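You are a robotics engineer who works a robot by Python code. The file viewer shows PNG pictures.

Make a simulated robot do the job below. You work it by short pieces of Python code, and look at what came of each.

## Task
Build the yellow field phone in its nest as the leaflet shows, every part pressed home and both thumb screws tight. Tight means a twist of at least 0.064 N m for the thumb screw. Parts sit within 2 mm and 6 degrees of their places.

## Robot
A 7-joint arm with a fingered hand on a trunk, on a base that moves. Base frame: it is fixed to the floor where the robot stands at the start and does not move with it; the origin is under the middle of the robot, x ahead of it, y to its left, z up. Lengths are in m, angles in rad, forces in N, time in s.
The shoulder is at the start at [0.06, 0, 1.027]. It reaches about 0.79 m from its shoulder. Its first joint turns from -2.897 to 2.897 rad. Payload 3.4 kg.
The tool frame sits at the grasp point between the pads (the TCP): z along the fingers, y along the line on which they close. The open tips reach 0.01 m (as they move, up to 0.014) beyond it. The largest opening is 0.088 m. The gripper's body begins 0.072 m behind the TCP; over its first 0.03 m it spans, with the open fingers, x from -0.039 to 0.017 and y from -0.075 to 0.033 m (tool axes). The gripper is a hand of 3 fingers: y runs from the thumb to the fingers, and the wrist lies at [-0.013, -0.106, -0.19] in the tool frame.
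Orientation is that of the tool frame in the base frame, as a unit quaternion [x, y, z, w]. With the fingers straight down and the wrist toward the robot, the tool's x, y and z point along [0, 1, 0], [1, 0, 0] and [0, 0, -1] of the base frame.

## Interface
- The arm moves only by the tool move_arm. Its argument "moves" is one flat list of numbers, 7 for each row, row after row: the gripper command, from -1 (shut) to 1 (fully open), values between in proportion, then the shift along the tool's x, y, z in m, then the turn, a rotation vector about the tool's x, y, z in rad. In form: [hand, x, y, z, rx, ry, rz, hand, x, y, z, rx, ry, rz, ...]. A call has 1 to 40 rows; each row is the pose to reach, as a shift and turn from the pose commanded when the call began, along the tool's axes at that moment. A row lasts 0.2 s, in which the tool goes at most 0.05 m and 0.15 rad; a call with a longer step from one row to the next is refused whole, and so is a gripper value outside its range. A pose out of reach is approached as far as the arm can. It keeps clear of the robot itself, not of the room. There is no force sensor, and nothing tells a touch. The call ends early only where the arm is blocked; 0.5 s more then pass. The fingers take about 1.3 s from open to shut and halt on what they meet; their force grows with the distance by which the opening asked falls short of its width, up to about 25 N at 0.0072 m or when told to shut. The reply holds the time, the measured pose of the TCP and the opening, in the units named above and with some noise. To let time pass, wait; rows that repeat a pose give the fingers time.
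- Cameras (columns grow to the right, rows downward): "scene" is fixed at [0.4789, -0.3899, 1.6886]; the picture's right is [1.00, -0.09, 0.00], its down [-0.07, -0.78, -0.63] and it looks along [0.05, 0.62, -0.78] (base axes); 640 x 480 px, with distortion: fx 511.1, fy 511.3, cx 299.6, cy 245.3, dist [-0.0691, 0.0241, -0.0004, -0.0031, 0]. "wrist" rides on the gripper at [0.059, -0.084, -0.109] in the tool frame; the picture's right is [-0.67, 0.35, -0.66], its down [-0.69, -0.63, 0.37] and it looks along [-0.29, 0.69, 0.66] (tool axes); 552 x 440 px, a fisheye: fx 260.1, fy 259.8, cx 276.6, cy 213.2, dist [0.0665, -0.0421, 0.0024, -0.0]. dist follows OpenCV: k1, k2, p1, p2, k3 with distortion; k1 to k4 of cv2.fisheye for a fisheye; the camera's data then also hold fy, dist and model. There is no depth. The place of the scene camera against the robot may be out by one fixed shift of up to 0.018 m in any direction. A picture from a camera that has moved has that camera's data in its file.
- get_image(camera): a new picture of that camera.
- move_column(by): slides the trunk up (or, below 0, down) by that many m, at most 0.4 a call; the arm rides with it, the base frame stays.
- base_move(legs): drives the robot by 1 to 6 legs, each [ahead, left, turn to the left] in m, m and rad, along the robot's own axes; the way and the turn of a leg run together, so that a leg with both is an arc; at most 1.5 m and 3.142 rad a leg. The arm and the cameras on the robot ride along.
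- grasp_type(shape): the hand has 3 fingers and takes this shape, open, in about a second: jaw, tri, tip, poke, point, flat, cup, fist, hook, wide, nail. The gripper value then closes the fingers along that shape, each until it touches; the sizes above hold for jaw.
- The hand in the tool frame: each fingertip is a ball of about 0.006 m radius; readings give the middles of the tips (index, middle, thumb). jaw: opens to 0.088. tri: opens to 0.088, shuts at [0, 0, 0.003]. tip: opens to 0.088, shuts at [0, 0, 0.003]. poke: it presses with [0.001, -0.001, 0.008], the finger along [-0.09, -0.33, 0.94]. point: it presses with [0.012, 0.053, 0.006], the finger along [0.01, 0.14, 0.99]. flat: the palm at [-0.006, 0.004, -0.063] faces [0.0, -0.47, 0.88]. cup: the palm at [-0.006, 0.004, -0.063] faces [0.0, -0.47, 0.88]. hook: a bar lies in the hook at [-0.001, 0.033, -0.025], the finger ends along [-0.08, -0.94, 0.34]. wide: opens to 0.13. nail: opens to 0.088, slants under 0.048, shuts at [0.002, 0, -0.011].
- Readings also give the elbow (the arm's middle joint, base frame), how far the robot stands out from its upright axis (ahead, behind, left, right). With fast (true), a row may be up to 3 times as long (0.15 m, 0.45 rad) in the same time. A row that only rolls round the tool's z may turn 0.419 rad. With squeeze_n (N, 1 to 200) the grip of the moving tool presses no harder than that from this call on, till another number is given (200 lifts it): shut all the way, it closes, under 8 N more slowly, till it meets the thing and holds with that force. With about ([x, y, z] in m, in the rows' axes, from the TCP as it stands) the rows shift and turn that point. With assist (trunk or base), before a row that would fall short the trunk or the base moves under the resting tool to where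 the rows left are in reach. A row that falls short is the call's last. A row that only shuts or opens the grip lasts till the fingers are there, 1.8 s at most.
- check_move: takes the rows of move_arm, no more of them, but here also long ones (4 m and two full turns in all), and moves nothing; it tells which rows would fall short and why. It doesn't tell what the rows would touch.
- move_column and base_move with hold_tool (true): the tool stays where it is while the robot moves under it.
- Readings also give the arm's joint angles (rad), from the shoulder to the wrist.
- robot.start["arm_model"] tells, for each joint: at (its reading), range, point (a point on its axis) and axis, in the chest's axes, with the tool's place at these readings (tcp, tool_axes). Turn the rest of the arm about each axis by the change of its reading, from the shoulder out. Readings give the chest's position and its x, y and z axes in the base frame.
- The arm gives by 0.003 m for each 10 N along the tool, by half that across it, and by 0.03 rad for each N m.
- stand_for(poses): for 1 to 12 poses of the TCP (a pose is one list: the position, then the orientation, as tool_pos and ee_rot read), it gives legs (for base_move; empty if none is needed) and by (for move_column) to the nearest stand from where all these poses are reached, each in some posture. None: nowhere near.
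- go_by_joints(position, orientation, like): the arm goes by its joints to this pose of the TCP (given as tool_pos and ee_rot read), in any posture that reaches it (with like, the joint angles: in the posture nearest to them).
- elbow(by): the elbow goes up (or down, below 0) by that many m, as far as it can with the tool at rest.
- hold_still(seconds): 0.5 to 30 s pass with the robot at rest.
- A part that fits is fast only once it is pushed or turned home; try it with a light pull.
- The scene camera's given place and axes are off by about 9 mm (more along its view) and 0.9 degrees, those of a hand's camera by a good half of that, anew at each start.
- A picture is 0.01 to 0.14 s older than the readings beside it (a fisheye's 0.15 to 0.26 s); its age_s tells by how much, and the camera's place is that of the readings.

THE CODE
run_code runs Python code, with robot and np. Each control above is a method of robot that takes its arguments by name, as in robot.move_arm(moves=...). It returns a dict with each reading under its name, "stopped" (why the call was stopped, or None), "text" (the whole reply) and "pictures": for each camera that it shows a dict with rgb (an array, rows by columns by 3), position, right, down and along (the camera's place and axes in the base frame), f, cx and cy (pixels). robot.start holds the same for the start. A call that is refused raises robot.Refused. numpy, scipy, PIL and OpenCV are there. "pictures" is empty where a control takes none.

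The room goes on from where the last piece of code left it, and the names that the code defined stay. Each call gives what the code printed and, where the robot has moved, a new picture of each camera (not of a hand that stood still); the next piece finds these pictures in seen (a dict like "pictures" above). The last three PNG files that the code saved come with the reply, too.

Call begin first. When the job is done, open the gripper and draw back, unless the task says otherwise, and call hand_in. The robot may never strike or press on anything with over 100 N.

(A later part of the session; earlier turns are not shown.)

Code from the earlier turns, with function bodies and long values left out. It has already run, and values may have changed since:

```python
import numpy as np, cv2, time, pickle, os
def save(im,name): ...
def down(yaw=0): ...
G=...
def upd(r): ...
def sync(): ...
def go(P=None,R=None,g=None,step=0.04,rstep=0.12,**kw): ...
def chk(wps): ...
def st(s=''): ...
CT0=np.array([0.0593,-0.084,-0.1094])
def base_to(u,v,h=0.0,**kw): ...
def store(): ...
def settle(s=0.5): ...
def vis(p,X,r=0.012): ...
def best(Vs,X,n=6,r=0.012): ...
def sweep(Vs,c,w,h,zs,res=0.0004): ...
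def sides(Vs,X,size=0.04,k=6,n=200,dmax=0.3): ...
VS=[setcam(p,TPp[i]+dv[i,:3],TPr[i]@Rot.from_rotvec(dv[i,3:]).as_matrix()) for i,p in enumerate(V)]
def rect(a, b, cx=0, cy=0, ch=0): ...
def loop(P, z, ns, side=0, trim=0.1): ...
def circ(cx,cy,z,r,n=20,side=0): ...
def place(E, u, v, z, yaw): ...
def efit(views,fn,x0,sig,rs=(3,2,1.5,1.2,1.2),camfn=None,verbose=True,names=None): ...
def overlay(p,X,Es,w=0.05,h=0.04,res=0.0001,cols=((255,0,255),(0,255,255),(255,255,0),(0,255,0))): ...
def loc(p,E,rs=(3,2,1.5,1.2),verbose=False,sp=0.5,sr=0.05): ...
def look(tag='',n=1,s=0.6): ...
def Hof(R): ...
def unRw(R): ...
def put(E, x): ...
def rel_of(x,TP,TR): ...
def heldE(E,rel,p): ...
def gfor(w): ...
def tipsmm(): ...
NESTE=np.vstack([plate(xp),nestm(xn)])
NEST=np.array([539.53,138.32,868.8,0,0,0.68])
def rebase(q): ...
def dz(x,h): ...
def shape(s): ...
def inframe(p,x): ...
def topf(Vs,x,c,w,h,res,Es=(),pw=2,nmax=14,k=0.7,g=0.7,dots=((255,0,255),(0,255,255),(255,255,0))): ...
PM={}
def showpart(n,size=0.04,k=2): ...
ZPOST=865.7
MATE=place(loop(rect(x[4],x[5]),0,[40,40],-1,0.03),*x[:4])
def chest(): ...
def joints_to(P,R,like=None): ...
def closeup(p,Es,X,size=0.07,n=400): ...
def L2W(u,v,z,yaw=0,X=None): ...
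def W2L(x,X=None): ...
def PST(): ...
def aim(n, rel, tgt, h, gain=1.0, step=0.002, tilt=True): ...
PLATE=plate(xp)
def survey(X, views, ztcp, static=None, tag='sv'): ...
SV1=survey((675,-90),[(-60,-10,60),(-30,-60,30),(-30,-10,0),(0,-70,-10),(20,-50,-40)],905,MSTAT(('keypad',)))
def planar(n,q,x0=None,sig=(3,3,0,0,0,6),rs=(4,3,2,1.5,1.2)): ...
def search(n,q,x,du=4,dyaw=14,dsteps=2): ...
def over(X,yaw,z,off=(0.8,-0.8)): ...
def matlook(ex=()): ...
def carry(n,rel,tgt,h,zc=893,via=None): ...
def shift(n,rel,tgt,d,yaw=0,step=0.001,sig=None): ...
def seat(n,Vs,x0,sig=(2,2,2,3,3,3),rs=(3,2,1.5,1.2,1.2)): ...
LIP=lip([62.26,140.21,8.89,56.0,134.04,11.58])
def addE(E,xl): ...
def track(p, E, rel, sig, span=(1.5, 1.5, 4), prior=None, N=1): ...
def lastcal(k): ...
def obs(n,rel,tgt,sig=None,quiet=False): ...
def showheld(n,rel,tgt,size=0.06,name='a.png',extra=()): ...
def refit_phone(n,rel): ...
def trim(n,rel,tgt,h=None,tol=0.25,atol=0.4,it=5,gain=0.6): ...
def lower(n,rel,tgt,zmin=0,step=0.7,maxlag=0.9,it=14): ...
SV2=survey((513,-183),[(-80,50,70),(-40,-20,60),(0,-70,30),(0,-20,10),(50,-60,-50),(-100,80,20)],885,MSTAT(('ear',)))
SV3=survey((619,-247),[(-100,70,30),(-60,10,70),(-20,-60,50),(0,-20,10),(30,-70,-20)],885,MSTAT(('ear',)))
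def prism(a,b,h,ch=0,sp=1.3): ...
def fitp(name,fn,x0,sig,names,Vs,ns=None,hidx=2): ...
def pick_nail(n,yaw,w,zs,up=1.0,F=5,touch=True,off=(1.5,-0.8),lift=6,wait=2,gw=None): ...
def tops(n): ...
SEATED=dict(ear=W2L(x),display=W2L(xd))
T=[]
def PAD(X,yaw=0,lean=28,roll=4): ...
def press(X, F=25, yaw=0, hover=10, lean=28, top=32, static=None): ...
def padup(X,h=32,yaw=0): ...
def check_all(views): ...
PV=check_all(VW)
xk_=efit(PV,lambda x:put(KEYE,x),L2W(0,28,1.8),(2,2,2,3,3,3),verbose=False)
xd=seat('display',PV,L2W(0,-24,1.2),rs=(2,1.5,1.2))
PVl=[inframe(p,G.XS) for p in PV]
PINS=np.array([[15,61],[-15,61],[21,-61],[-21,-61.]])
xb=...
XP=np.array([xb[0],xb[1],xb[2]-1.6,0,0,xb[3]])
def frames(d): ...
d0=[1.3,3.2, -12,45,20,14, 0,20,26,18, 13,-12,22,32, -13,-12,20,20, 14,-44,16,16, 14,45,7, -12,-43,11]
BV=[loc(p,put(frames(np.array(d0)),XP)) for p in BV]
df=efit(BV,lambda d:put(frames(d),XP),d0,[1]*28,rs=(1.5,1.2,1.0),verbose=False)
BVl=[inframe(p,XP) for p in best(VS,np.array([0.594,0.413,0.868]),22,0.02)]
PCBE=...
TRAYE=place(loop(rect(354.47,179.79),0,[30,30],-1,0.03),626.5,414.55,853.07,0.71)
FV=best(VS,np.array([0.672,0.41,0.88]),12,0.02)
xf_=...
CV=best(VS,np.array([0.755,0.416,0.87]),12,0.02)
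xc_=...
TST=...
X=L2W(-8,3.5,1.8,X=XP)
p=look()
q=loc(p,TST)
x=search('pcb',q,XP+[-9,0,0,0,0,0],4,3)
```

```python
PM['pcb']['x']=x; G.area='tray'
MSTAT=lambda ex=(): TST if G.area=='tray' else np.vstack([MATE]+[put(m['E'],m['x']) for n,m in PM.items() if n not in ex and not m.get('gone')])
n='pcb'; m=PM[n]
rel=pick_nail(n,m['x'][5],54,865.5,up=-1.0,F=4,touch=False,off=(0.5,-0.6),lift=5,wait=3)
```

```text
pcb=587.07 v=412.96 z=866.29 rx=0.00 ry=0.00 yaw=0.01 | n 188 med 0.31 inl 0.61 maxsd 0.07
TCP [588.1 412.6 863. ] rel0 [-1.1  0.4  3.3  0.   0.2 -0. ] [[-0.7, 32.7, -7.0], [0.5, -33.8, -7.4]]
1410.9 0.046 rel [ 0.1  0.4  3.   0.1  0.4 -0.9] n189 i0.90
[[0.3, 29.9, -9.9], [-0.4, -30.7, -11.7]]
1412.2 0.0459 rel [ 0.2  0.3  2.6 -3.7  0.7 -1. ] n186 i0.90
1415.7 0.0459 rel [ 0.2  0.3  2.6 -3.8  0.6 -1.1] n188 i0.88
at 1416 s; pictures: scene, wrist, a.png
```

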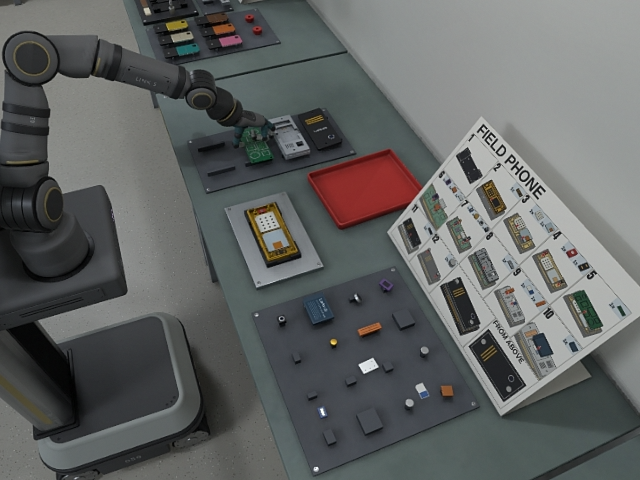

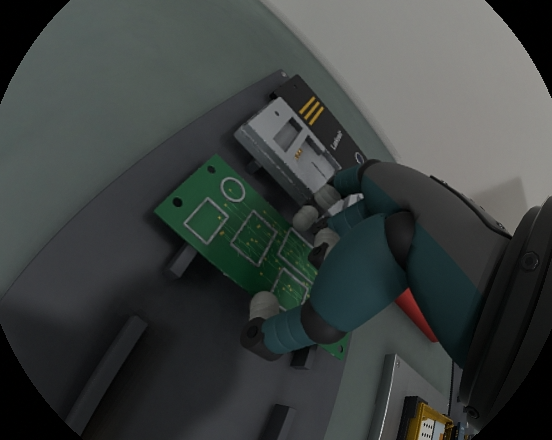

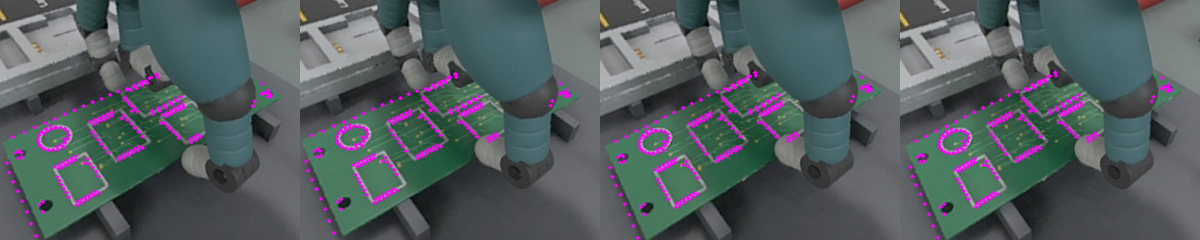

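```python
def pol(E,c): c=np.array(c,float); return np.c_[E[:,:9],np.tile(c/(np.linalg.norm(c)+1e-9),(len(E),1))]
def framesP(d,only=None):
    w,z=d[0],d[1]; E=[]; c=np.array([0.7,0.45,0.55])
    for i in range(5):
        u,v,a,b=d[2+4*i:6+4*i]
        for s in (1,-1): E.append(pol(loop(rect(a+s*w,b+s*w,u,v),z,6,0,0.2),-s*c))
    for i in range(2):
        u,v,r=d[22+3*i:25+3*i]
        for s in (1,-1): E.append(pol(circ(u,v,z,r+s*w/2,20),-s*c))
    return np.vstack(E)
PCBE=np.vstack([framesP(df),pol(np.vstack([circ(u,v,1.7,2.33,10) for u,v in PINS]),[0,0,0]),pol(loop(rect(53.62,131.5),1.6,[24,10],-1,0.05),[0,0,0])])
m['E']=PCBE; m['L_']=PCBE
for k in (-3,-1):
    p=lastcal(k); r_=track(p,PCBE,[0,0,3,-3.8*(k==-1),0.5,-1],(2,2,1,2,2,3),span=(2,2,1.0)); print(r_.round(2),G.fit['n'],round(G.fit['inl'],2),G.fit['sd'].round(2))
rel=r_; m['anchor']=(rel[0],rel[2]); m['sig']=(0.5,2,0.5,2,2,3)
save(closeup(p,[heldE(PCBE,rel,p)],p['TP'],0.15,700),'a.png')
```

```text
[ 0.36 -1.29  2.64  0.24  0.22 -0.74] 259 0.74 [0.07 0.03 0.07 0.09 0.12 0.07]
[ 0.5  -1.37  2.33 -3.53  0.44 -0.92] 251 0.76 [0.08 0.03 0.08 0.1  0.12 0.08]
at 1416 s; pictures: a.png
```

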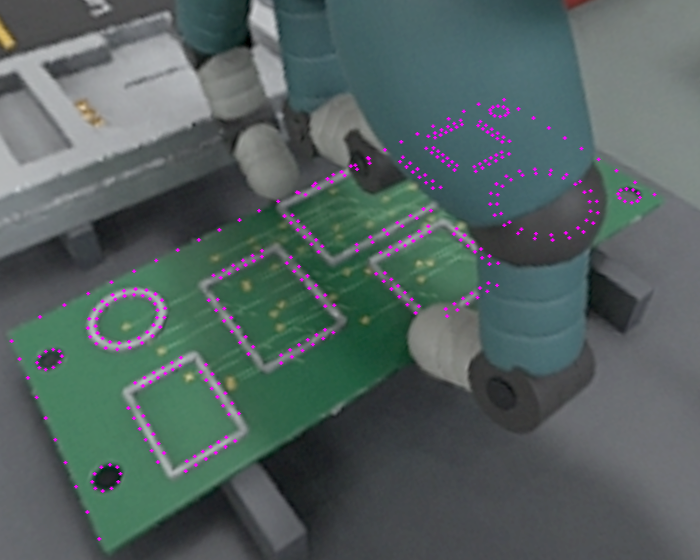

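```python
tgt=L2W(0,0,8.2); carry(n,rel,tgt,24,zc=900)
refit_phone(n,rel); tgt=L2W(0,0,8.2)
rel=obs(n,rel,tgt); assert abs(G.d[:2]).max()<5; rebase(G.q_)
rel=aim(n,rel,tgt,16,step=0.004); rel=aim(n,rel,tgt,10,0.7); refit_phone(n,rel); tgt=L2W(0,0,8.2); rel=obs(n,rel,tgt)
rel=aim(n,rel,tgt,8,0.6); rel=trim(n,rel,tgt,atol=0.2,tol=0.3,it=4)
pins=put(np.vstack([circ(u,v,13,1.6,8) for u,v in PINS]),G.XS)
q=G.q_; save(overlay(q,tgt[:3]/1000,[heldE(PCBE,rel,q),pins,put(LIP,G.XS)],0.19,0.13,0.0002),'a.png')
```

```text
phone [-0.27  0.1   0.    0.    0.   -0.01] n 30 inl 0.87
rel [-0.1 -0.6  2.6 -3.5  0.3 -0.5] n133 i0.56 loc n83 i0.94 | off [ 0.81  1.   25.83 -0.11  0.1   0.56] lag [1.4 0.1 1.5] 0.0478
rel [ 0.1 -1.9  1.  -8.1 -0.8  0.5] n225 i0.70 loc n111 i0.87 | off [-0.28 -1.73 13.83 -4.71 -1.18  1.13] lag [-0.5 -0.5 -0.5] 0.0478
rel [  2.3  -1.4   2.1 -11.5   0.1  -1.8] n250 i0.84 loc n112 i0.93 | off [ 2.62 -0.02 10.77 -3.31  0.51 -2.18] lag [ 0.  -0.3 -0.8] 0.0454
phone [-0.27  0.29  0.    0.    0.    0.11] n 29 inl 0.97
rel [  2.   -1.9   1.9 -11.3   0.6   0.2] n254 i0.80 loc n117 i0.97 | off [ 2.27 -0.62 10.54 -3.11  0.94 -0.27] lag [-0.  -0.3 -0.8] 0.046
rel [  1.7  -1.1   2.1 -12.3   1.   -1.5] n253 i0.79 loc n103 i0.97 | off [ 0.6   0.27  8.3  -1.07  0.61 -1.87] lag [-0.  -0.5 -0.9] 0.046
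rel [  1.8  -1.2   2.  -12.5   0.9  -1.4] n250 i0.81 loc n103 i0.99 | off [ 0.27  0.71  7.78 -1.31  0.48 -0.42] lag [-0.1  0.2 -1.3] 0.046
rel [  1.8  -1.8   1.8 -12.4   0.6   0.1] n249 i0.84 loc n111 i0.73 | off [ 1.42 -0.66  8.2  -1.08  0.18  1.52] lag [ 1.1 -0.2 -0.5] 0.046
rel [  1.8  -1.9   1.8 -12.6   0.6   0.1] n252 i0.87 loc n104 i0.98 | off [-0.5  -0.38  7.81 -1.41  0.12  0.52] lag [ 0.1 -0.3 -0.9] 0.046
rel [  1.6  -1.6   2.1 -12.9   0.8  -0.3] n251 i0.81 loc n102 i0.98 | off [-0.94  0.15  7.89 -1.68  0.35 -0.36] lag [-0.4 -0.2 -1.1] 0.046
at 1436 s; pictures: scene, wrist, a.png
```

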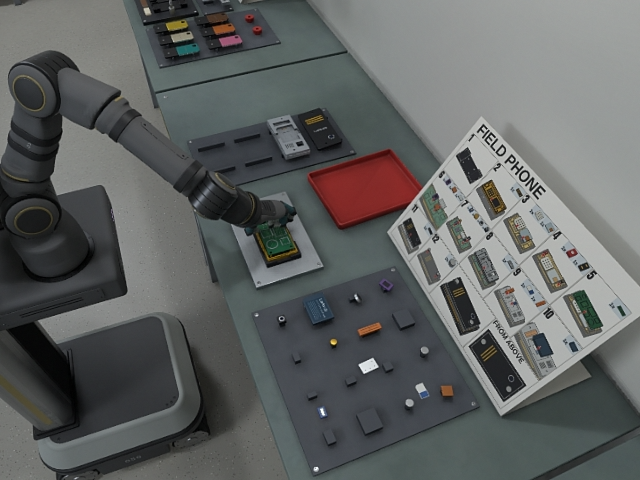

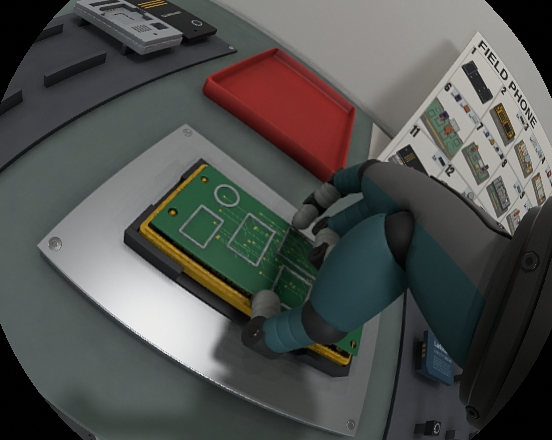

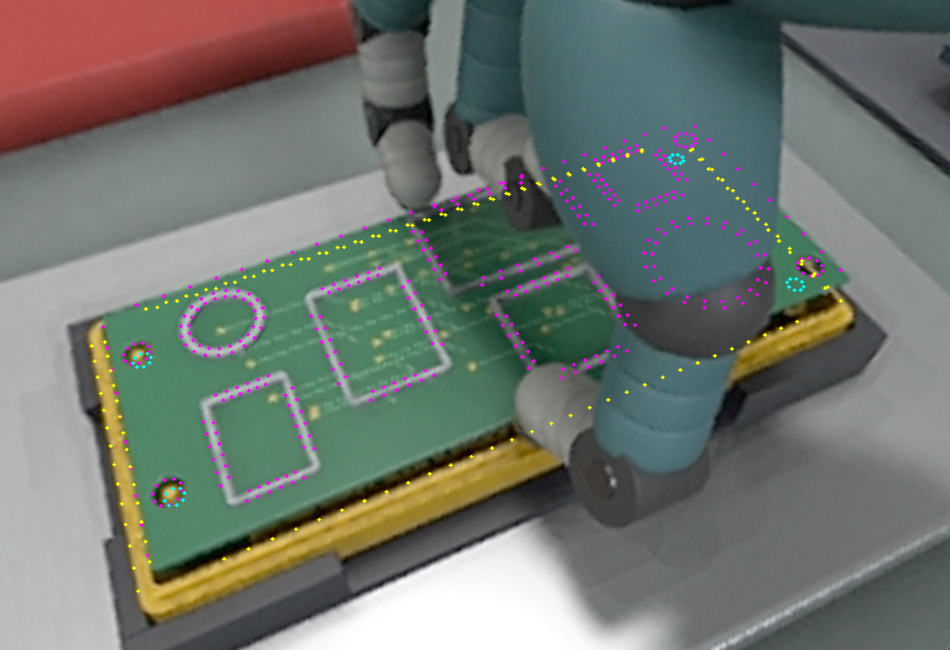

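```python
m['anchor']=(1.7,2.0)
rel=shift(n,rel,tgt,[0.5,-0.1,-0.8],0.2)
for k in range(6):
    d=G.d; rel=shift(n,rel,tgt,[-0.4*d[0],-0.4*d[1],-0.8],-0.4*d[5])
    if (G.q_['TP']-G.Pc)[2]*1000>0.2: break
q=G.q_; save(overlay(q,tgt[:3]/1000,[],0.19,0.13,0.00022),'a.png')
```

```text
rel [  1.7  -1.6   2.  -12.9   0.8  -0.3] n251 i0.78 loc n105 i0.70 | off [ 1.3   0.18  7.39 -1.8   0.48 -0.33] lag [ 1.3 -0.  -0.8] 0.046
rel [  1.6  -1.6   2.  -13.    0.7  -0.3] n252 i0.77 loc n103 i0.98 | off [-0.59  0.36  6.31 -1.88  0.14  0.08] lag [-0.1  0.2 -1.1] 0.046
rel [  1.6  -0.9   1.9 -12.9   1.   -1.9] n249 i0.80 loc n97 i0.98 | off [-1.35  0.3   6.07 -1.77  0.43 -1.56] lag [-1.1 -0.4 -0.5] 0.046
rel [  1.6  -0.9   1.9 -12.1   0.9  -1.8] n249 i0.77 loc n99 i0.93 | off [-0.74  0.39  5.57 -0.87  0.3  -0.88] lag [-0.9 -0.2 -0.3] 0.046
rel [  1.5  -1.4   2.  -12.8   0.9  -0.6] n251 i0.80 loc n111 i0.91 | off [-0.26 -0.53  4.17 -1.73  0.35  0.27] lag [-0.7 -0.4 -0.9] 0.0462
rel [  1.5  -1.5   2.  -13.2   0.9  -0.5] n252 i0.79 loc n103 i0.99 | off [-0.49  0.22  3.41 -1.97  0.36  0.39] lag [-1.1  0.2 -0.8] 0.0462
rel [  1.5  -1.5   2.2 -13.9   1.   -0.5] n257 i0.74 loc n106 i0.99 | off [-0.21  0.08  3.21 -2.66  0.53  0.32] lag [-0.9  0.2 -0.4] 0.0462
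at 1445 s; pictures: scene, wrist, a.png
```

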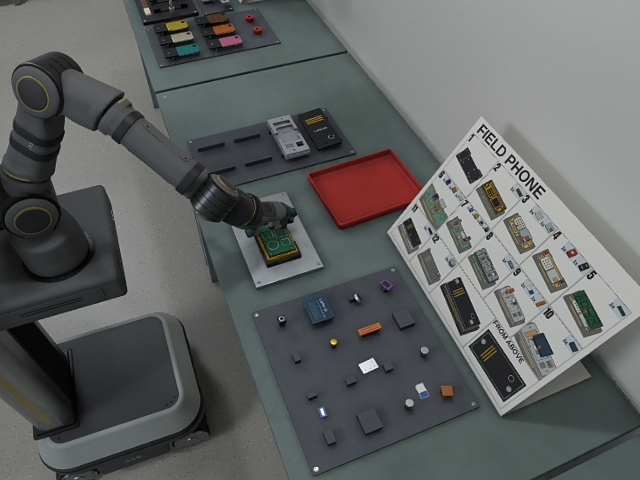

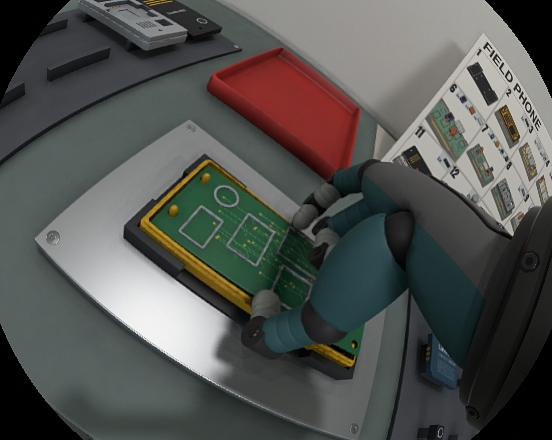

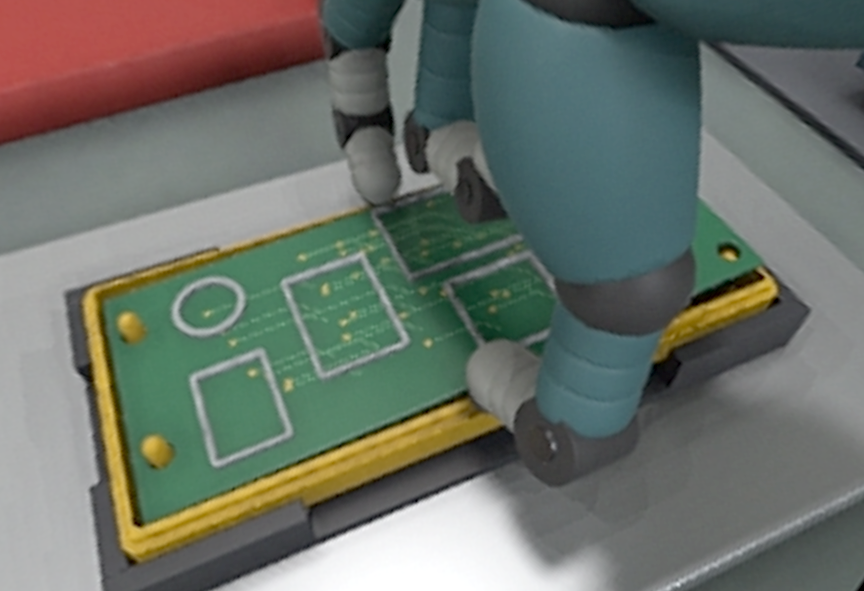

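```python
go(g=gfor(0.052)); settle(0.6); go(G.Pc+[0,0,0.004],step=0.002); go(G.Pc+[0,0,0.025],step=0.008); go([0.54,0.14,0.912],down(0),g=-0.5)
VW2=[(0,-50,50),(50,-30,10),(70,-10,-50),(20,-40,-40),(-40,-15,10),(-80,35,70)]
PV=check_all(VW2)
x=efit(PV,lambda x:put(PCBE,x),L2W(0,0,8.2),(2,2,2,3,3,3),verbose=False); print('pcb',W2L(x).round(2),round(G.fit['inl'],2))
save(topf(PV,G.XS,[0,0,11],150,70,0.16,pw=4),'a.png')
```

```text
phone [ 0.39  0.33  0.    0.    0.   -0.  ] 0.82
pcb [ 0.08  0.13  7.66  0.09 -0.09 -0.13] 0.62
at 1464 s; pictures: scene, wrist, a.png
```

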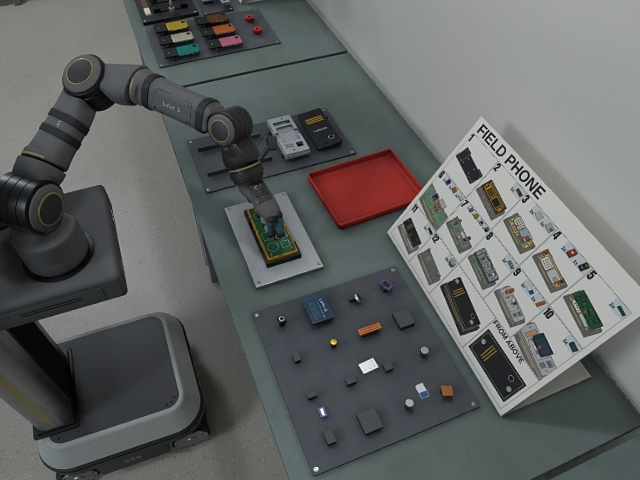

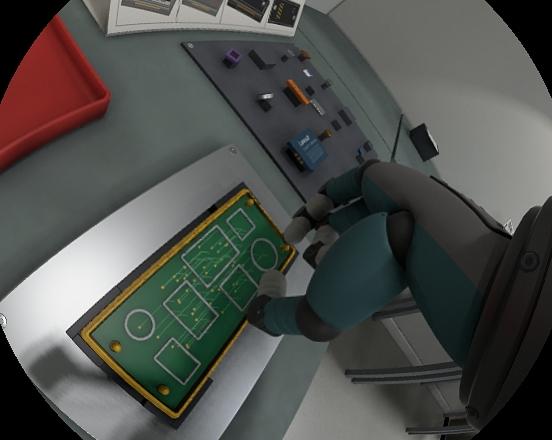

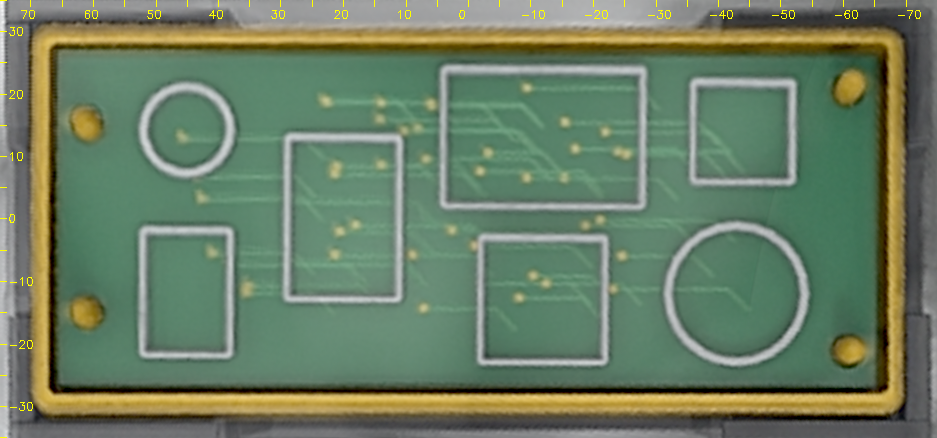

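```python
SEATED['pcb']=W2L(x); G.PH=np.vstack([pol(LIP,[0,0,0]),addE(framesP(df),W2L(x))]); PLATE=pol(PLATE,[0,0,0])
shape('poke')
for u,v in ((0,57),(-8,3.5),(0,-58)):
    X=L2W(u,v,9.5); padup(X,22); press(X,F=26); padup(X,22)
padup(X,36); go([0.55,0.12,0.93],down(0)); shape('nail'); go(g=-0.5)
base_to(0.09,-0.03); G.area='mat'; go([0.6,-0.02,0.92],down(0))
MS0=MSTAT()
SVa=survey((703,-57),[(-90,35,50),(-50,-30,60),(-10,-70,10),(-30,-30,0),(20,-70,-40)],900,MATE)
SVb=survey((602,-190),[(-100,60,40),(-50,0,70),(0,-60,20),(0,-20,0),(40,-50,-50)],897,MATE)
SVc=survey((706,-288),[(-90,35,50),(-50,-30,60),(-20,-70,20),(-40,-25,0)],900,MATE)
SVd=survey((497,-239),[(-100,70,30),(-50,0,70),(0,-50,20),(0,-10,0),(50,-30,-50)],897,MATE)
SVe=survey((525,-95),[(50,-60,-50),(0,-70,0),(-50,-20,70),(-100,70,60),(-20,20,-20),(-20,-40,40)],903,MATE)
ALLM=VS[:42]+SV1+SV2+SV3+SVa+SVb+SVc+SVd+SVe; store()
```

```text
press: stop at [-2.2, -1.7] F~20 N [1.9, 1.6, 3.2]
press: stop at [-0.8, -3.5] F~14 N [2.0, 0.8, 3.1]
press: stop at [-0.8, -2.4] F~18 N [1.6, 2.0, 2.6]
base [ 0.086 -0.033 -0.002]
REPLY: ['out of reach, approached as far as the arm can: row 3 (row 3: joint 3, 5 at its end (1 is at the shoulder); short by 0.036 m and 0.017 rad)']
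BAD P [ 0.5926 -0.1239  0.9265] err mm [  -7.4 -103.9    6.5] deg [ 0.67 -0.5   0.15] gap 0.0227 q [-2.26 -0.14 -2.54  1.95 -2.87 -0.47  2.62]
Traceback (most recent call last):
  File "code96", line 7, in <module>
    base_to(0.09,-0.03); G.area='mat'; go([0.6,-0.02,0.92],down(0))
                                       ~~^^^^^^^^^^^^^^^^^^^^^^^^^^
RuntimeError: stopped or short
at 1508 s; pictures: scene, wrist
```

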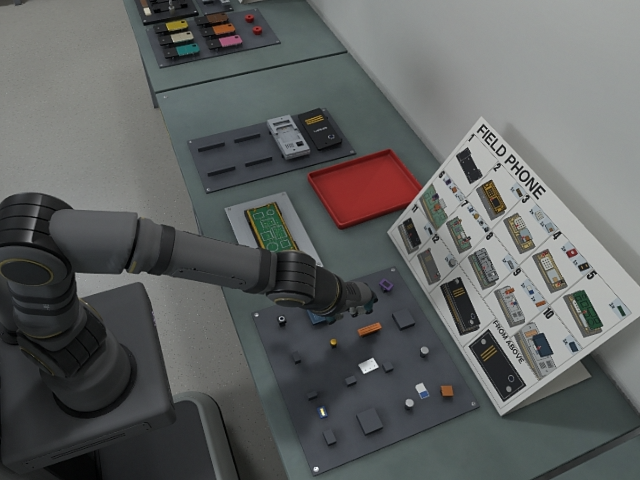

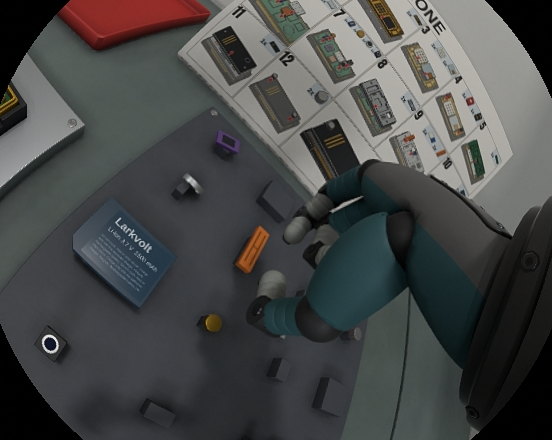

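```python
NEW=SV1+SV2+SV3+SVa+SVb+SVc+SVd+SVe
def bv(c,k=10,r=0.012,Vs=None): return best(NEW if Vs is None else Vs,np.array(c)/1000,k,r)
def cyl(r,h): return np.vstack([circ(0,0,h,r,28),circ(0,0,0,r,28,1)])
fitp('purple',lambda d:np.vstack([prism(d[0],d[1],d[2]),loop(rect(d[3],d[4]),d[5],6)]),[703,-57.4,866.8,-63,24,16,3,13,9.5,3.2],[3,3,1,5]+[2]*6,'a b h a2 b2 z2',bv((703,-57,868)),[9,14])
fitp('copper',lambda d:prism(d[0],d[1],d[2]),[706.5,-287.8,866.8,-21,18,18,3],[3,3,1,5]+[2]*3,'a b h',bv((706,-288,868)),12)
fitp('silver',lambda d:np.vstack([prism(d[0],d[1],d[2])]+[circ(i*d[3],j*d[4],d[2],0.9,6) for i in (-1,1) for j in (-1,0,1)]),[604.2,-192.7,855,-85.5,20,30,3,5,9],[3,3,1,5]+[2]*5,'a b h p q',bv((604,-192,857)),[16,11])
fitp('blue',lambda d:np.vstack([prism(d[0],d[1],d[2]),loop(rect(d[3],d[4]),d[5],[3,7],0,0.15)]),[499.2,-240.6,855,-90,18,12,4,12,4,4.2],[3,3,1,5]+[2]*6,'a b h a2 b2 z2',bv((499,-240,857)),[8,12])
fitp('brass',lambda d:cyl(d[0]/2,d[2]),[562.7,-134.3,866.8,0,12,12,3.5],[3,3,1,0,2,0,2],'a b h',bv((562,-134,868),12))
fitp('camera',lambda d:np.vstack([prism(d[0],d[1],d[2]),circ(0,0,d[4],d[3],18)]),[491.8,-61.3,866.8,0.7,14,14,7,5,8.5],[3,3,1,5]+[2]*5,'a b h r z2',bv((492,-61,870)),9)
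def spk(y): return put(np.vstack([circ(0,0,y[7],y[6],28),circ(0,0,0,y[6],28,1),circ(0,0,y[7],y[8],20)]),np.r_[y[:5],0])
SPV=bv((641,-62,863),14,Vs=ALLM)
ys=efit(SPV,spk,[638.5,-62,862.5,0,62,0,10,4,8],[3,3,3,8,8,0,1,2,1],rs=(4,3,2,1.5,1.2),names='u v z rx ry - r h r2')
T=[showpart(n_,0.04,2) for n_ in ('purple','copper','silver','blue','brass','camera')]
sp=np.hstack([overlay(p,ys[:3]/1000,[spk(ys)],0.04,0.032,0.04/300) for p in SPV[:8:2]])
save(np.vstack([np.hstack(T[0:2]),np.hstack(T[2:4]),np.hstack(T[4:6]),sp]),'a.png')
```

```text
Traceback (most recent call last):
  File "code97", line 2, in <module>
    NEW=SV1+SV2+SV3+SVa+SVb+SVc+SVd+SVe
                    ^^^
NameError: name 'SVa' is not defined
at 1508 s; pictures: none, as the robot has not moved
```

```python
go(G.Pc+[0,0,0.10]); joints_to([0.6,-0.08,1.05],down(0)); go([0.6,-0.05,0.93],down(0))
def unwind(z=1.04,force=False):
    if force or abs(G.q[2])>1.1 or abs(G.q[4])>2.2:
        P=G.Pc.copy(); R=G.Rc.copy(); go([P[0],P[1],z]); joints_to([min(P[0],0.62),P[1],z],down(unRw(Hof(R))[2])); go(P,R)
SVa=survey((703,-57),[(-90,35,50),(-50,-30,60),(-10,-70,10),(-30,-30,0),(20,-70,-40)],900,MATE)
SVb=survey((602,-190),[(-100,60,40),(-50,0,70),(0,-60,20),(0,-20,0),(40,-50,-50)],897,MATE)
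SVc=survey((706,-288),[(-90,35,50),(-50,-30,60),(-20,-70,20),(-40,-25,0)],900,MATE)
SVd=survey((497,-239),[(-100,70,30),(-50,0,70),(0,-50,20),(0,-10,0),(50,-30,-50)],897,MATE)
SVe=survey((525,-95),[(50,-60,-50),(0,-60,0),(-50,0,70),(-100,70,60),(-20,20,-20),(-20,-30,40)],903,MATE)
ALLM=VS[:42]+SV1+SV2+SV3+SVa+SVb+SVc+SVd+SVe; st()
NEW=SV1+SV2+SV3+SVa+SVb+SVc+SVd+SVe
def bv(c,k=10,r=0.012,Vs=None): return best(NEW if Vs is None else Vs,np.array(c)/1000,k,r)
def cyl(r,h): return np.vstack([circ(0,0,h,r,28),circ(0,0,0,r,28,1)])
fitp('purple',lambda d:np.vstack([prism(d[0],d[1],d[2]),loop(rect(d[3],d[4]),d[5],6)]),[703,-57.4,866.8,-63,24,16,3,13,9.5,3.2],[3,3,1,5]+[2]*6,'a b h a2 b2 z2',bv((703,-57,868)),[9,14])
fitp('copper',lambda d:prism(d[0],d[1],d[2]),[706.5,-287.8,866.8,-21,18,18,3],[3,3,1,5]+[2]*3,'a b h',bv((706,-288,868)),12)
fitp('silver',lambda d:np.vstack([prism(d[0],d[1],d[2])]+[circ(i*d[3],j*d[4],d[2],0.9,6) for i in (-1,1) for j in (-1,0,1)]),[604.2,-192.7,855,-85.5,20,30,3,5,9],[3,3,1,5]+[2]*5,'a b h p q',bv((604,-192,857)),[16,11])
fitp('blue',lambda d:np.vstack([prism(d[0],d[1],d[2]),loop(rect(d[3],d[4]),d[5],[3,7],0,0.15)]),[499.2,-240.6,855,-90,18,12,4,12,4,4.2],[3,3,1,5]+[2]*6,'a b h a2 b2 z2',bv((499,-240,857)),[8,12])
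fitp('brass',lambda d:cyl(d[0]/2,d[2]),[562.7,-134.3,866.8,0,12,12,3.5],[3,3,1,0,2,0,2],'a b h',bv((562,-134,868),12))
fitp('camera',lambda d:np.vstack([prism(d[0],d[1],d[2]),circ(0,0,d[4],d[3],18)]),[491.8,-61.3,866.8,0.7,14,14,7,5,8.5],[3,3,1,5]+[2]*5,'a b h r z2',bv((492,-61,870)),9)
def spk(y): return put(np.vstack([circ(0,0,y[7],y[6],28),circ(0,0,0,y[6],28,1),circ(0,0,y[7],y[8],20)]),np.r_[y[:5],0])
SPV=bv((641,-62,863),14,Vs=ALLM)
ys=efit(SPV,spk,[638.5,-62,862.5,0,62,0,10,4,8],[3,3,3,8,8,0,1,2,1],rs=(4,3,2,1.5,1.2),names='u v z rx ry - r h r2')
T=[showpart(n_,0.04,2) for n_ in ('purple','copper','silver','blue','brass','camera')]
sp=np.hstack([overlay(p,ys[:3]/1000,[spk(ys)],0.04,0.032,0.04/300) for p in SPV[:8:2]])
save(np.vstack([np.hstack(T[0:2]),np.hstack(T[2:4]),np.hstack(T[4:6]),sp]),'a.png')
```

```text
REPLY: ['out of reach, approached as far as the arm can: row 3 (row 3: joint 3, 5 at its end (1 is at the shoulder); short by 0.011 m and 0.0 rad)']
BAD P [ 0.5888 -0.1245  1.014 ] err mm [ -3.8  -0.6 -12.5] deg [ 0.   -0.    0.09] gap 0.0227 q [-2.19 -0.03 -2.5   1.76 -2.87 -0.74  2.69]
Traceback (most recent call last):
  File "code98", line 2, in <module>
    go(G.Pc+[0,0,0.10]); joints_to([0.6,-0.08,1.05],down(0)); go([0.6,-0.05,0.93],down(0))
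    ~~^^^^^^^^^^^^^^^^^
RuntimeError: stopped or short
at 1509 s; pictures: scene, wrist
```

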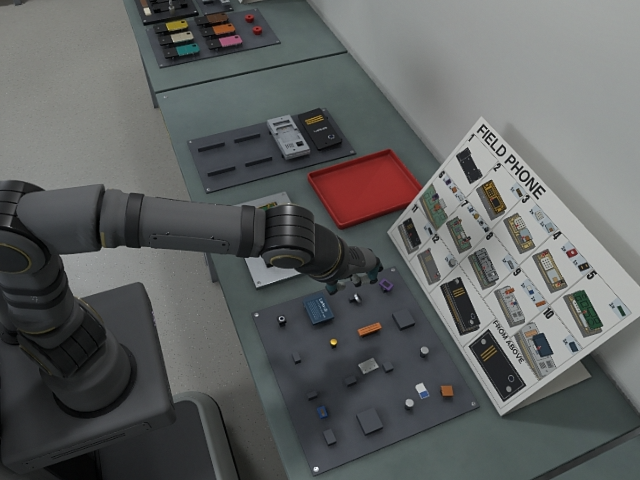

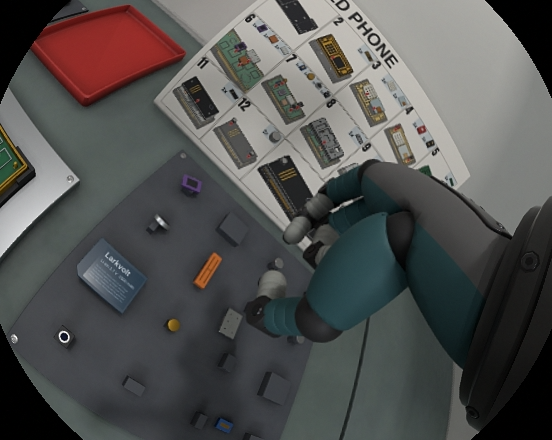

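```python
upd(robot.move_column(by=0.08)); sync()
joints_to([0.58,-0.10,1.10],down(0))
upd(robot.move_column(by=-0.08)); sync(); go([0.6,-0.05,0.93],down(0)); st(); print(chest()[0])
```

```text
joints P [ 0.5796 -0.0994  1.0997] err mm [-0.4  0.6 -0.3] deg [-0.27 -0.21  0.15] gap 0.0227 q [-0.2  -0.04 -0.44  1.81  0.19  0.74 -0.34]
 P [ 0.5995 -0.0482  0.9301] err mm [-0.5  1.8  0.1] deg [ 0.18  0.14 -0.01] gap 0.0227 q [-0.18  0.09 -0.29  1.97  0.21  0.45 -0.25]
[ 0.0877 -0.0272  0.977 ]
at 1518 s; pictures: scene, wrist
```

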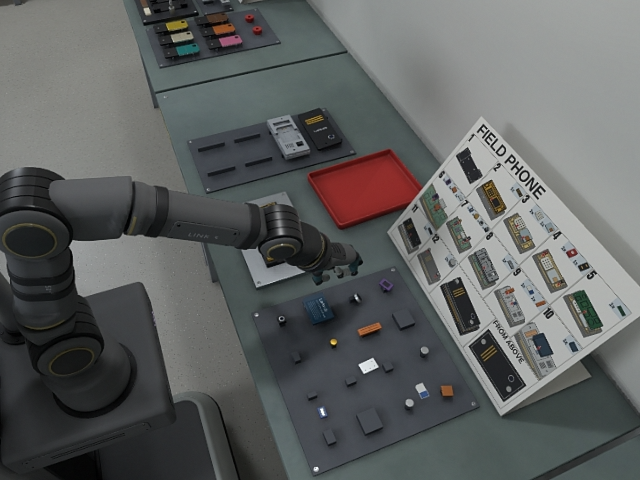

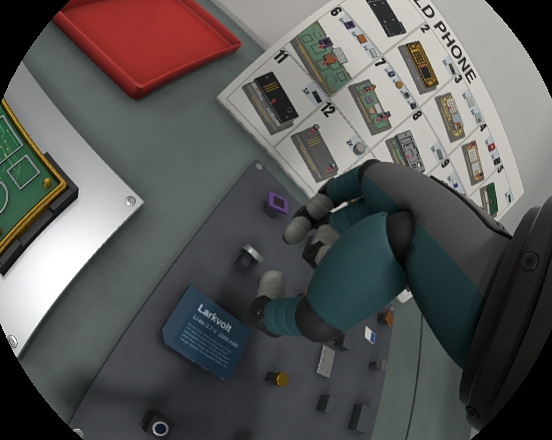

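```python
def survey(X,views,ztcp,static=None,tag='sv'):
    out=[]
    for yaw,du,dv in views:
        R=down(yaw); P=np.array([X[0]+du,X[1]+dv,0])/1000-R@CT0; P[2]=ztcp/1000
        if P[0]>0.745 or not chk([(P,R)]).startswith('every row'): print('skip view',yaw,du,dv); continue
        go(P,R); p=look(tag); out.append(loc(p,static) if static is not None else p)
    return out
SVa=survey((703,-57),[(-90,35,50),(-50,-30,60),(-10,-70,10),(-30,-30,0),(20,-70,-40)],900,MATE)
SVb=survey((602,-190),[(-100,60,40),(-50,0,70),(0,-60,20),(0,-20,0),(40,-50,-50)],897,MATE)
SVc=survey((706,-288),[(-90,35,50),(-50,-30,60),(-20,-70,20),(-40,-25,0)],900,MATE)
SVd=survey((497,-239),[(-100,70,30),(-50,0,70),(0,-50,20),(0,-10,0),(50,-30,-50)],897,MATE)
SVe=survey((525,-95),[(50,-60,-50),(0,-60,0),(-50,0,70),(-100,70,60),(-20,20,-20),(-20,-30,40)],903,MATE)
ALLM=VS[:42]+SV1+SV2+SV3+SVa+SVb+SVc+SVd+SVe; st()
NEW=SV1+SV2+SV3+SVa+SVb+SVc+SVd+SVe
def bv(c,k=10,r=0.012,Vs=None): return best(NEW if Vs is None else Vs,np.array(c)/1000,k,r)
def cyl(r,h): return np.vstack([circ(0,0,h,r,28),circ(0,0,0,r,28,1)])
fitp('purple',lambda d:np.vstack([prism(d[0],d[1],d[2]),loop(rect(d[3],d[4]),d[5],6)]),[703,-57.4,866.8,-63,24,16,3,13,9.5,3.2],[3,3,1,5]+[2]*6,'a b h a2 b2 z2',bv((703,-57,868)),[9,14])
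fitp('copper',lambda d:prism(d[0],d[1],d[2]),[706.5,-287.8,866.8,-21,18,18,3],[3,3,1,5]+[2]*3,'a b h',bv((706,-288,868)),12)
fitp('silver',lambda d:np.vstack([prism(d[0],d[1],d[2])]+[circ(i*d[3],j*d[4],d[2],0.9,6) for i in (-1,1) for j in (-1,0,1)]),[604.2,-192.7,855,-85.5,20,30,3,5,9],[3,3,1,5]+[2]*5,'a b h p q',bv((604,-192,857)),[16,11])
fitp('blue',lambda d:np.vstack([prism(d[0],d[1],d[2]),loop(rect(d[3],d[4]),d[5],[3,7],0,0.15)]),[499.2,-240.6,855,-90,18,12,4,12,4,4.2],[3,3,1,5]+[2]*6,'a b h a2 b2 z2',bv((499,-240,857)),[8,12])
fitp('brass',lambda d:cyl(d[0]/2,d[2]),[562.7,-134.3,866.8,0,12,12,3.5],[3,3,1,0,2,0,2],'a b h',bv((562,-134,868),12))
fitp('camera',lambda d:np.vstack([prism(d[0],d[1],d[2]),circ(0,0,d[4],d[3],18)]),[491.8,-61.3,866.8,0.7,14,14,7,5,8.5],[3,3,1,5]+[2]*5,'a b h r z2',bv((492,-61,870)),9)
def spk(y): return put(np.vstack([circ(0,0,y[7],y[6],28),circ(0,0,0,y[6],28,1),circ(0,0,y[7],y[8],20)]),np.r_[y[:5],0])
SPV=bv((641,-62,863),14,Vs=ALLM)
ys=efit(SPV,spk,[638.5,-62,862.5,0,62,0,10,4,8],[3,3,3,8,8,0,1,2,1],rs=(4,3,2,1.5,1.2),names='u v z rx ry - r h r2')
T=[showpart(n_,0.04,2) for n_ in ('purple','copper','silver','blue','brass','camera')]
sp=np.hstack([overlay(p,ys[:3]/1000,[spk(ys)],0.04,0.032,0.04/300) for p in SPV[:8:2]])
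save(np.vstack([np.hstack(T[0:2]),np.hstack(T[2:4]),np.hstack(T[4:6]),sp]),'a.png')
```

```text
P [ 0.5532 -0.1405  0.9023] err mm [-0.4 -1.1 -0.7] deg [0.15 0.21 0.17] gap 0.0227 q [ 0.5   0.01  0.22  2.15 -0.12  0.34  0.16]
purple: u=703.33 v=-57.32 z=866.88 yaw=-63.44 a=23.72 b=15.84 h=3.42 a2=13.91 b2=9.85 z2=3.74 | n 855 med 0.20 inl 0.79 maxsd 0.11
copper: u=705.09 v=-285.93 z=869.03 yaw=-20.96 a=17.98 b=19.86 h=0.19 | n 568 med 0.42 inl 0.48 maxsd 0.18
silver: u=604.39 v=-192.56 z=857.66 yaw=-84.96 a=19.76 b=29.87 h=0.26 p=5.01 q=9.07 | n 1095 med 0.21 inl 0.71 maxsd 0.07
blue: u=499.31 v=-240.67 z=854.43 yaw=-91.94 a=17.64 b=11.62 h=4.61 a2=11.81 b2=3.95 z2=5.10 | n 757 med 0.24 inl 0.69 maxsd 0.16
brass: u=562.44 v=-134.44 z=867.77 yaw=0.00 a=11.42 b=12.00 h=3.09 | n 483 med 0.30 inl 0.61 maxsd 0.08
camera: u=491.68 v=-61.22 z=866.60 yaw=1.02 a=13.54 b=13.82 h=8.51 r=4.95 z2=8.78 | n 542 med 0.32 inl 0.63 maxsd 0.26
u=639.99 v=-63.24 z=862.52 rx=1.41 ry=58.38 -=0.00 r=9.04 h=4.61 r2=8.98 | n 726 med 0.28 inl 0.61 maxsd 0.17
at 1587 s; pictures: scene, wrist, a.png
```

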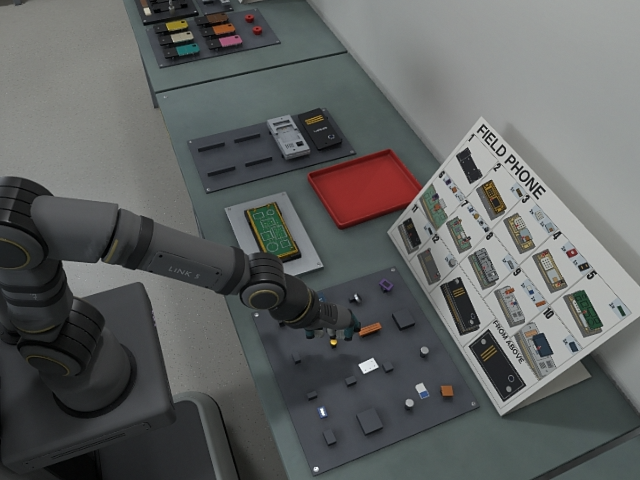

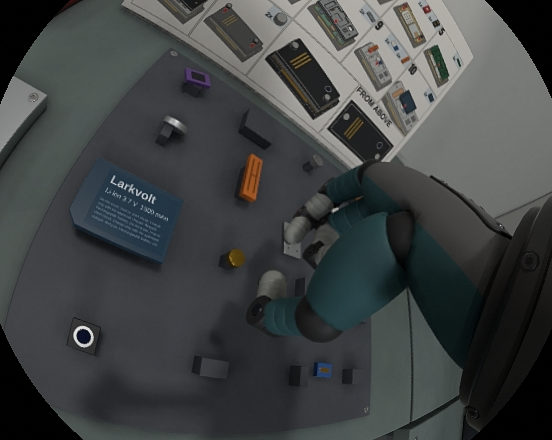

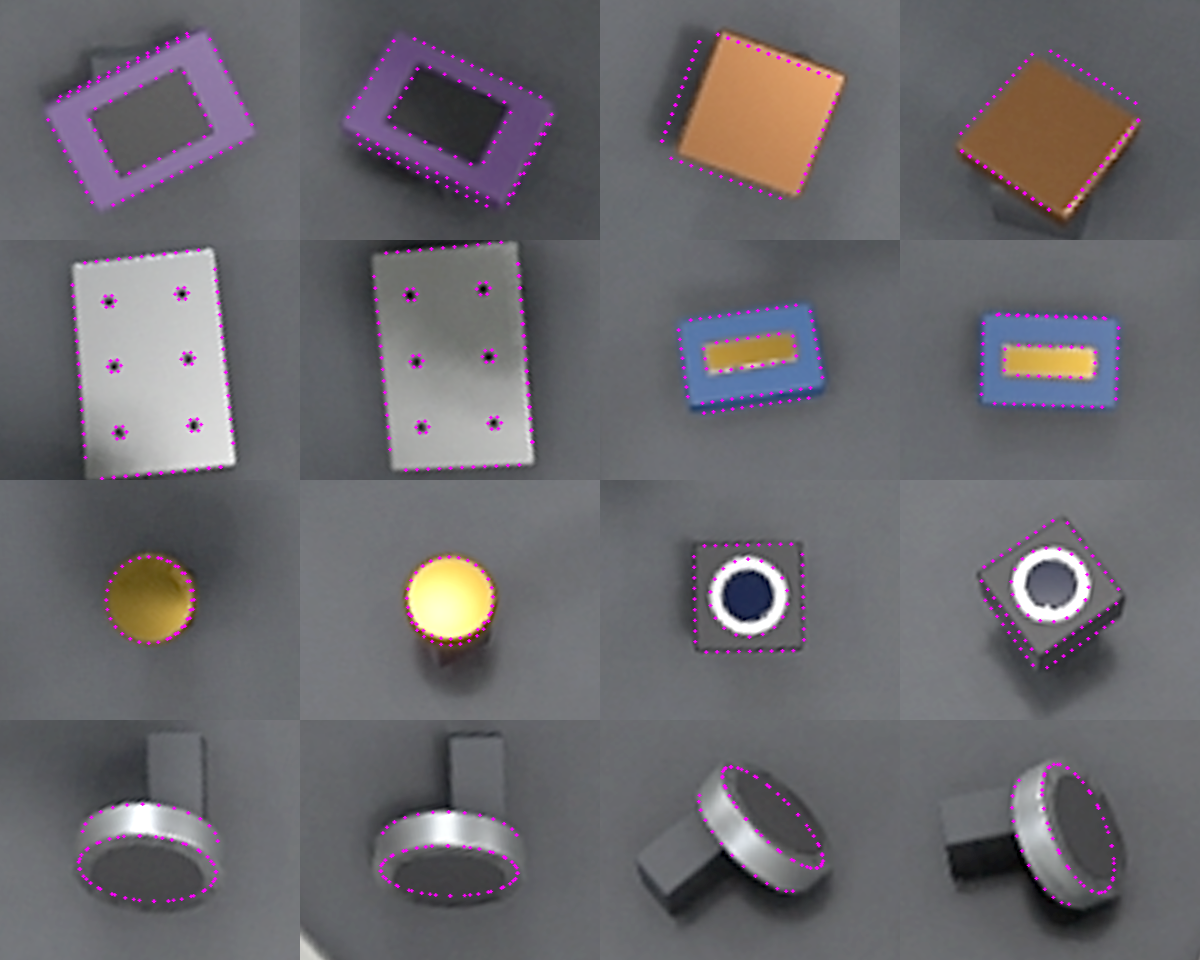

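```python
fitp('copper',lambda d:prism(d[0],d[1],d[2]),[705.7,-287.8,866.7,-21,17.8,17.8,3.4],[3,3,0,5,0.2,0.2,0.5],'a b h',bv((706,-288,868)),12)
fitp('silver',lambda d:np.vstack([prism(d[0],d[1],d[2])]+[circ(i*d[3],j*d[4],d[2],0.8,6) for i in (-1,1) for j in (-1,0,1)]),[604.4,-192.6,854.7,-85,19.8,29.9,3.2,5,9],[3,3,0,5,0.2,0.2,0.5,1,1],'a b h p q',bv((604,-192,857)),[16,11])
fitp('brass',lambda d:cyl(d[0]/2,d[2]),[562.4,-134.4,866.7,0,11.8,11.8,4.1],[3,3,0,0,0.2,0,0.5],'a b h',bv((562,-134,868),12))
lib23=r'''
def nail_down(n,yaw,w,zs,off=(1.2,-0.8),touch=True,up=1.0,refit=True):
    m=PM[n]; X=m['x']; shape('nail'); go(g=gfor(w/1000))
    go(*over(X,yaw,max(zs+35,893),off)); go(*over(X,yaw,zs+13,off),step=0.01); q=matlook((n,)); rebase(q)
    if refit: X=m['x']=planar(n,q,sig=(0.3,0.3,0,0,0,0.7),rs=(2,1.5,1.2))
    zt=zs-(3.0 if w<32 else 2.3 if w<44 else 1.6)+up
    go(*over(X,yaw,zt+3,off),step=0.004); q=matlook((n,)); rebase(q)
    P,R=over(X,yaw,zt,off); go(P,R,step=0.002)
    for k in range(4):
        q=matlook((n,)); e=(q['TP']-P)*1000
        if abs(e[2])<0.3 and np.abs(e[:2]).max()<0.7: break
        if k<3: go(G.Pc-0.6*e/1000,step=0.001)
    rel0=rel_of(X,q['TP'],q['TR']); print('TCP err',e.round(1),'rel0',rel0.round(1),tipsmm()[::2])
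    return rel0
def place_in(n,rel,uvz,yaw=0,h1=7,h2=3.2,atol=0.8,tol=0.3,zmin=0.2):
    m=PM[n]; m['gone']=True; T=lambda: L2W(*uvz,yaw)
    carry(n,rel,T(),14,zc=getattr(G,'zc',895)); refit_phone(n,rel); tgt=T()
    rel=obs(n,rel,tgt); assert abs(G.d[:2]).max()<5; rebase(G.q_)
    rel=aim(n,rel,tgt,h1,step=0.004); rel=aim(n,rel,tgt,h2,0.7); rel=trim(n,rel,tgt,atol=atol,tol=tol,it=4)
    rel,lag=lower(n,rel,tgt,step=0.7,maxlag=1.1,zmin=zmin,it=8)
    showheld(n,rel,tgt,m.get('sz',0.035)*1.3,extra=[put(G.PH,G.XS)]); return rel,tgt
def letgo(extra=3.6,w=None):
    go(g=gfor(G.gap+extra/1000 if w is None else w/1000)); settle(0.6); go(G.Pc+[0,0,0.004],step=0.002); go(G.Pc+[0,0,0.02],step=0.008)
def inspect(n,uvz,yaw=0,views=((-80,30,35),(-30,-20,35),(0,-45,5),(45,-25,-25),(75,5,-35)),z=912,size=0.04,sig=(1.5,1.5,1.5,4,4,4)):
    X=L2W(*uvz,yaw); views=list(views)
    if unRw(Hof(G.Rc))[2]>0: views=views[::-1]
    PV=survey(X[:2],views,z,NESTE,'ph')
    G.XS=efit(PV,lambda x:put(G.PH,x),G.XS,[1,1,0,0,0,1],verbose=False); print('phone',(G.XS-NEST).round(2),round(G.fit['inl'],2))
    PV=[loc(p,PST()) for p in PV]; x=seat(n,PV,L2W(*uvz,yaw),sig=sig,rs=(2,1.5,1.2)); G.PV=PV
    save(np.hstack([overlay(p,X[:3]/1000+[0,0,0.002],[put(tops(n),x)],size,size,size/240) for p in PV[:5]]),'a.png'); return x
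'''
open('lib23.py','w').write(lib23); exec(lib23)
_v=np.vstack
def vst(L):
    L=[np.asarray(a) for a in L]
    if all(a.ndim==2 and a.shape[1] in (9,12) for a in L) and len({a.shape[1] for a in L})>1: L=[a if a.shape[1]==12 else np.c_[a,np.zeros((len(a),3))] for a in L]
    return _v(L)
def PST(): return vst([PLATE,put(G.PH,G.XS)])
ZP=9.45
n='purple'; m=PM[n]; m['sz']=0.04
go([0.68,-0.06,0.90],down(-60))
rel=pick_nail(n,m['x'][5],24,ZPOST,up=1.8,F=2.5,off=(1.8,-1.3),gw=15,wait=1.5)
```

```text
copper: u=705.38 v=-285.91 z=866.70 yaw=-20.75 a=17.42 b=17.64 h=1.67 | n 524 med 0.39 inl 0.51 maxsd 0.20
silver: u=604.41 v=-192.58 z=854.70 yaw=-84.96 a=19.74 b=29.85 h=3.28 p=5.00 q=9.04 | n 1090 med 0.26 inl 0.67 maxsd 0.07
brass: u=562.53 v=-134.46 z=866.70 yaw=0.00 a=11.38 b=11.80 h=4.08 | n 475 med 0.32 inl 0.56 maxsd 0.04
purple=703.53 v=-57.56 z=866.88 rx=0.00 ry=0.00 yaw=-63.41 | n 73 med 0.16 inl 0.85 maxsd 0.33
TCP err [ 0.4  0.2 -0.1] rel0 [-1.3  1.3  2.4  0.1 -0.2  0.3] [[1.9, 18.1, -10.6], [1.1, -19.7, -11.1]]
1598.9 0.0187 rel [-1.4  1.6  2.5  0.3  0.7  1.7] n60 i0.83
[[1.4, 15.3, -9.2], [1.2, -16.8, -11.0]]
1600.2 0.0187 rel [-1.5  1.6  2.4 -0.3  1.1  1.6] n58 i0.72
1602.2 0.0187 rel [-1.5  1.6  2.4 -0.4  1.1  1.5] n57 i0.67
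at 1602 s; pictures: scene, wrist, a.png
```

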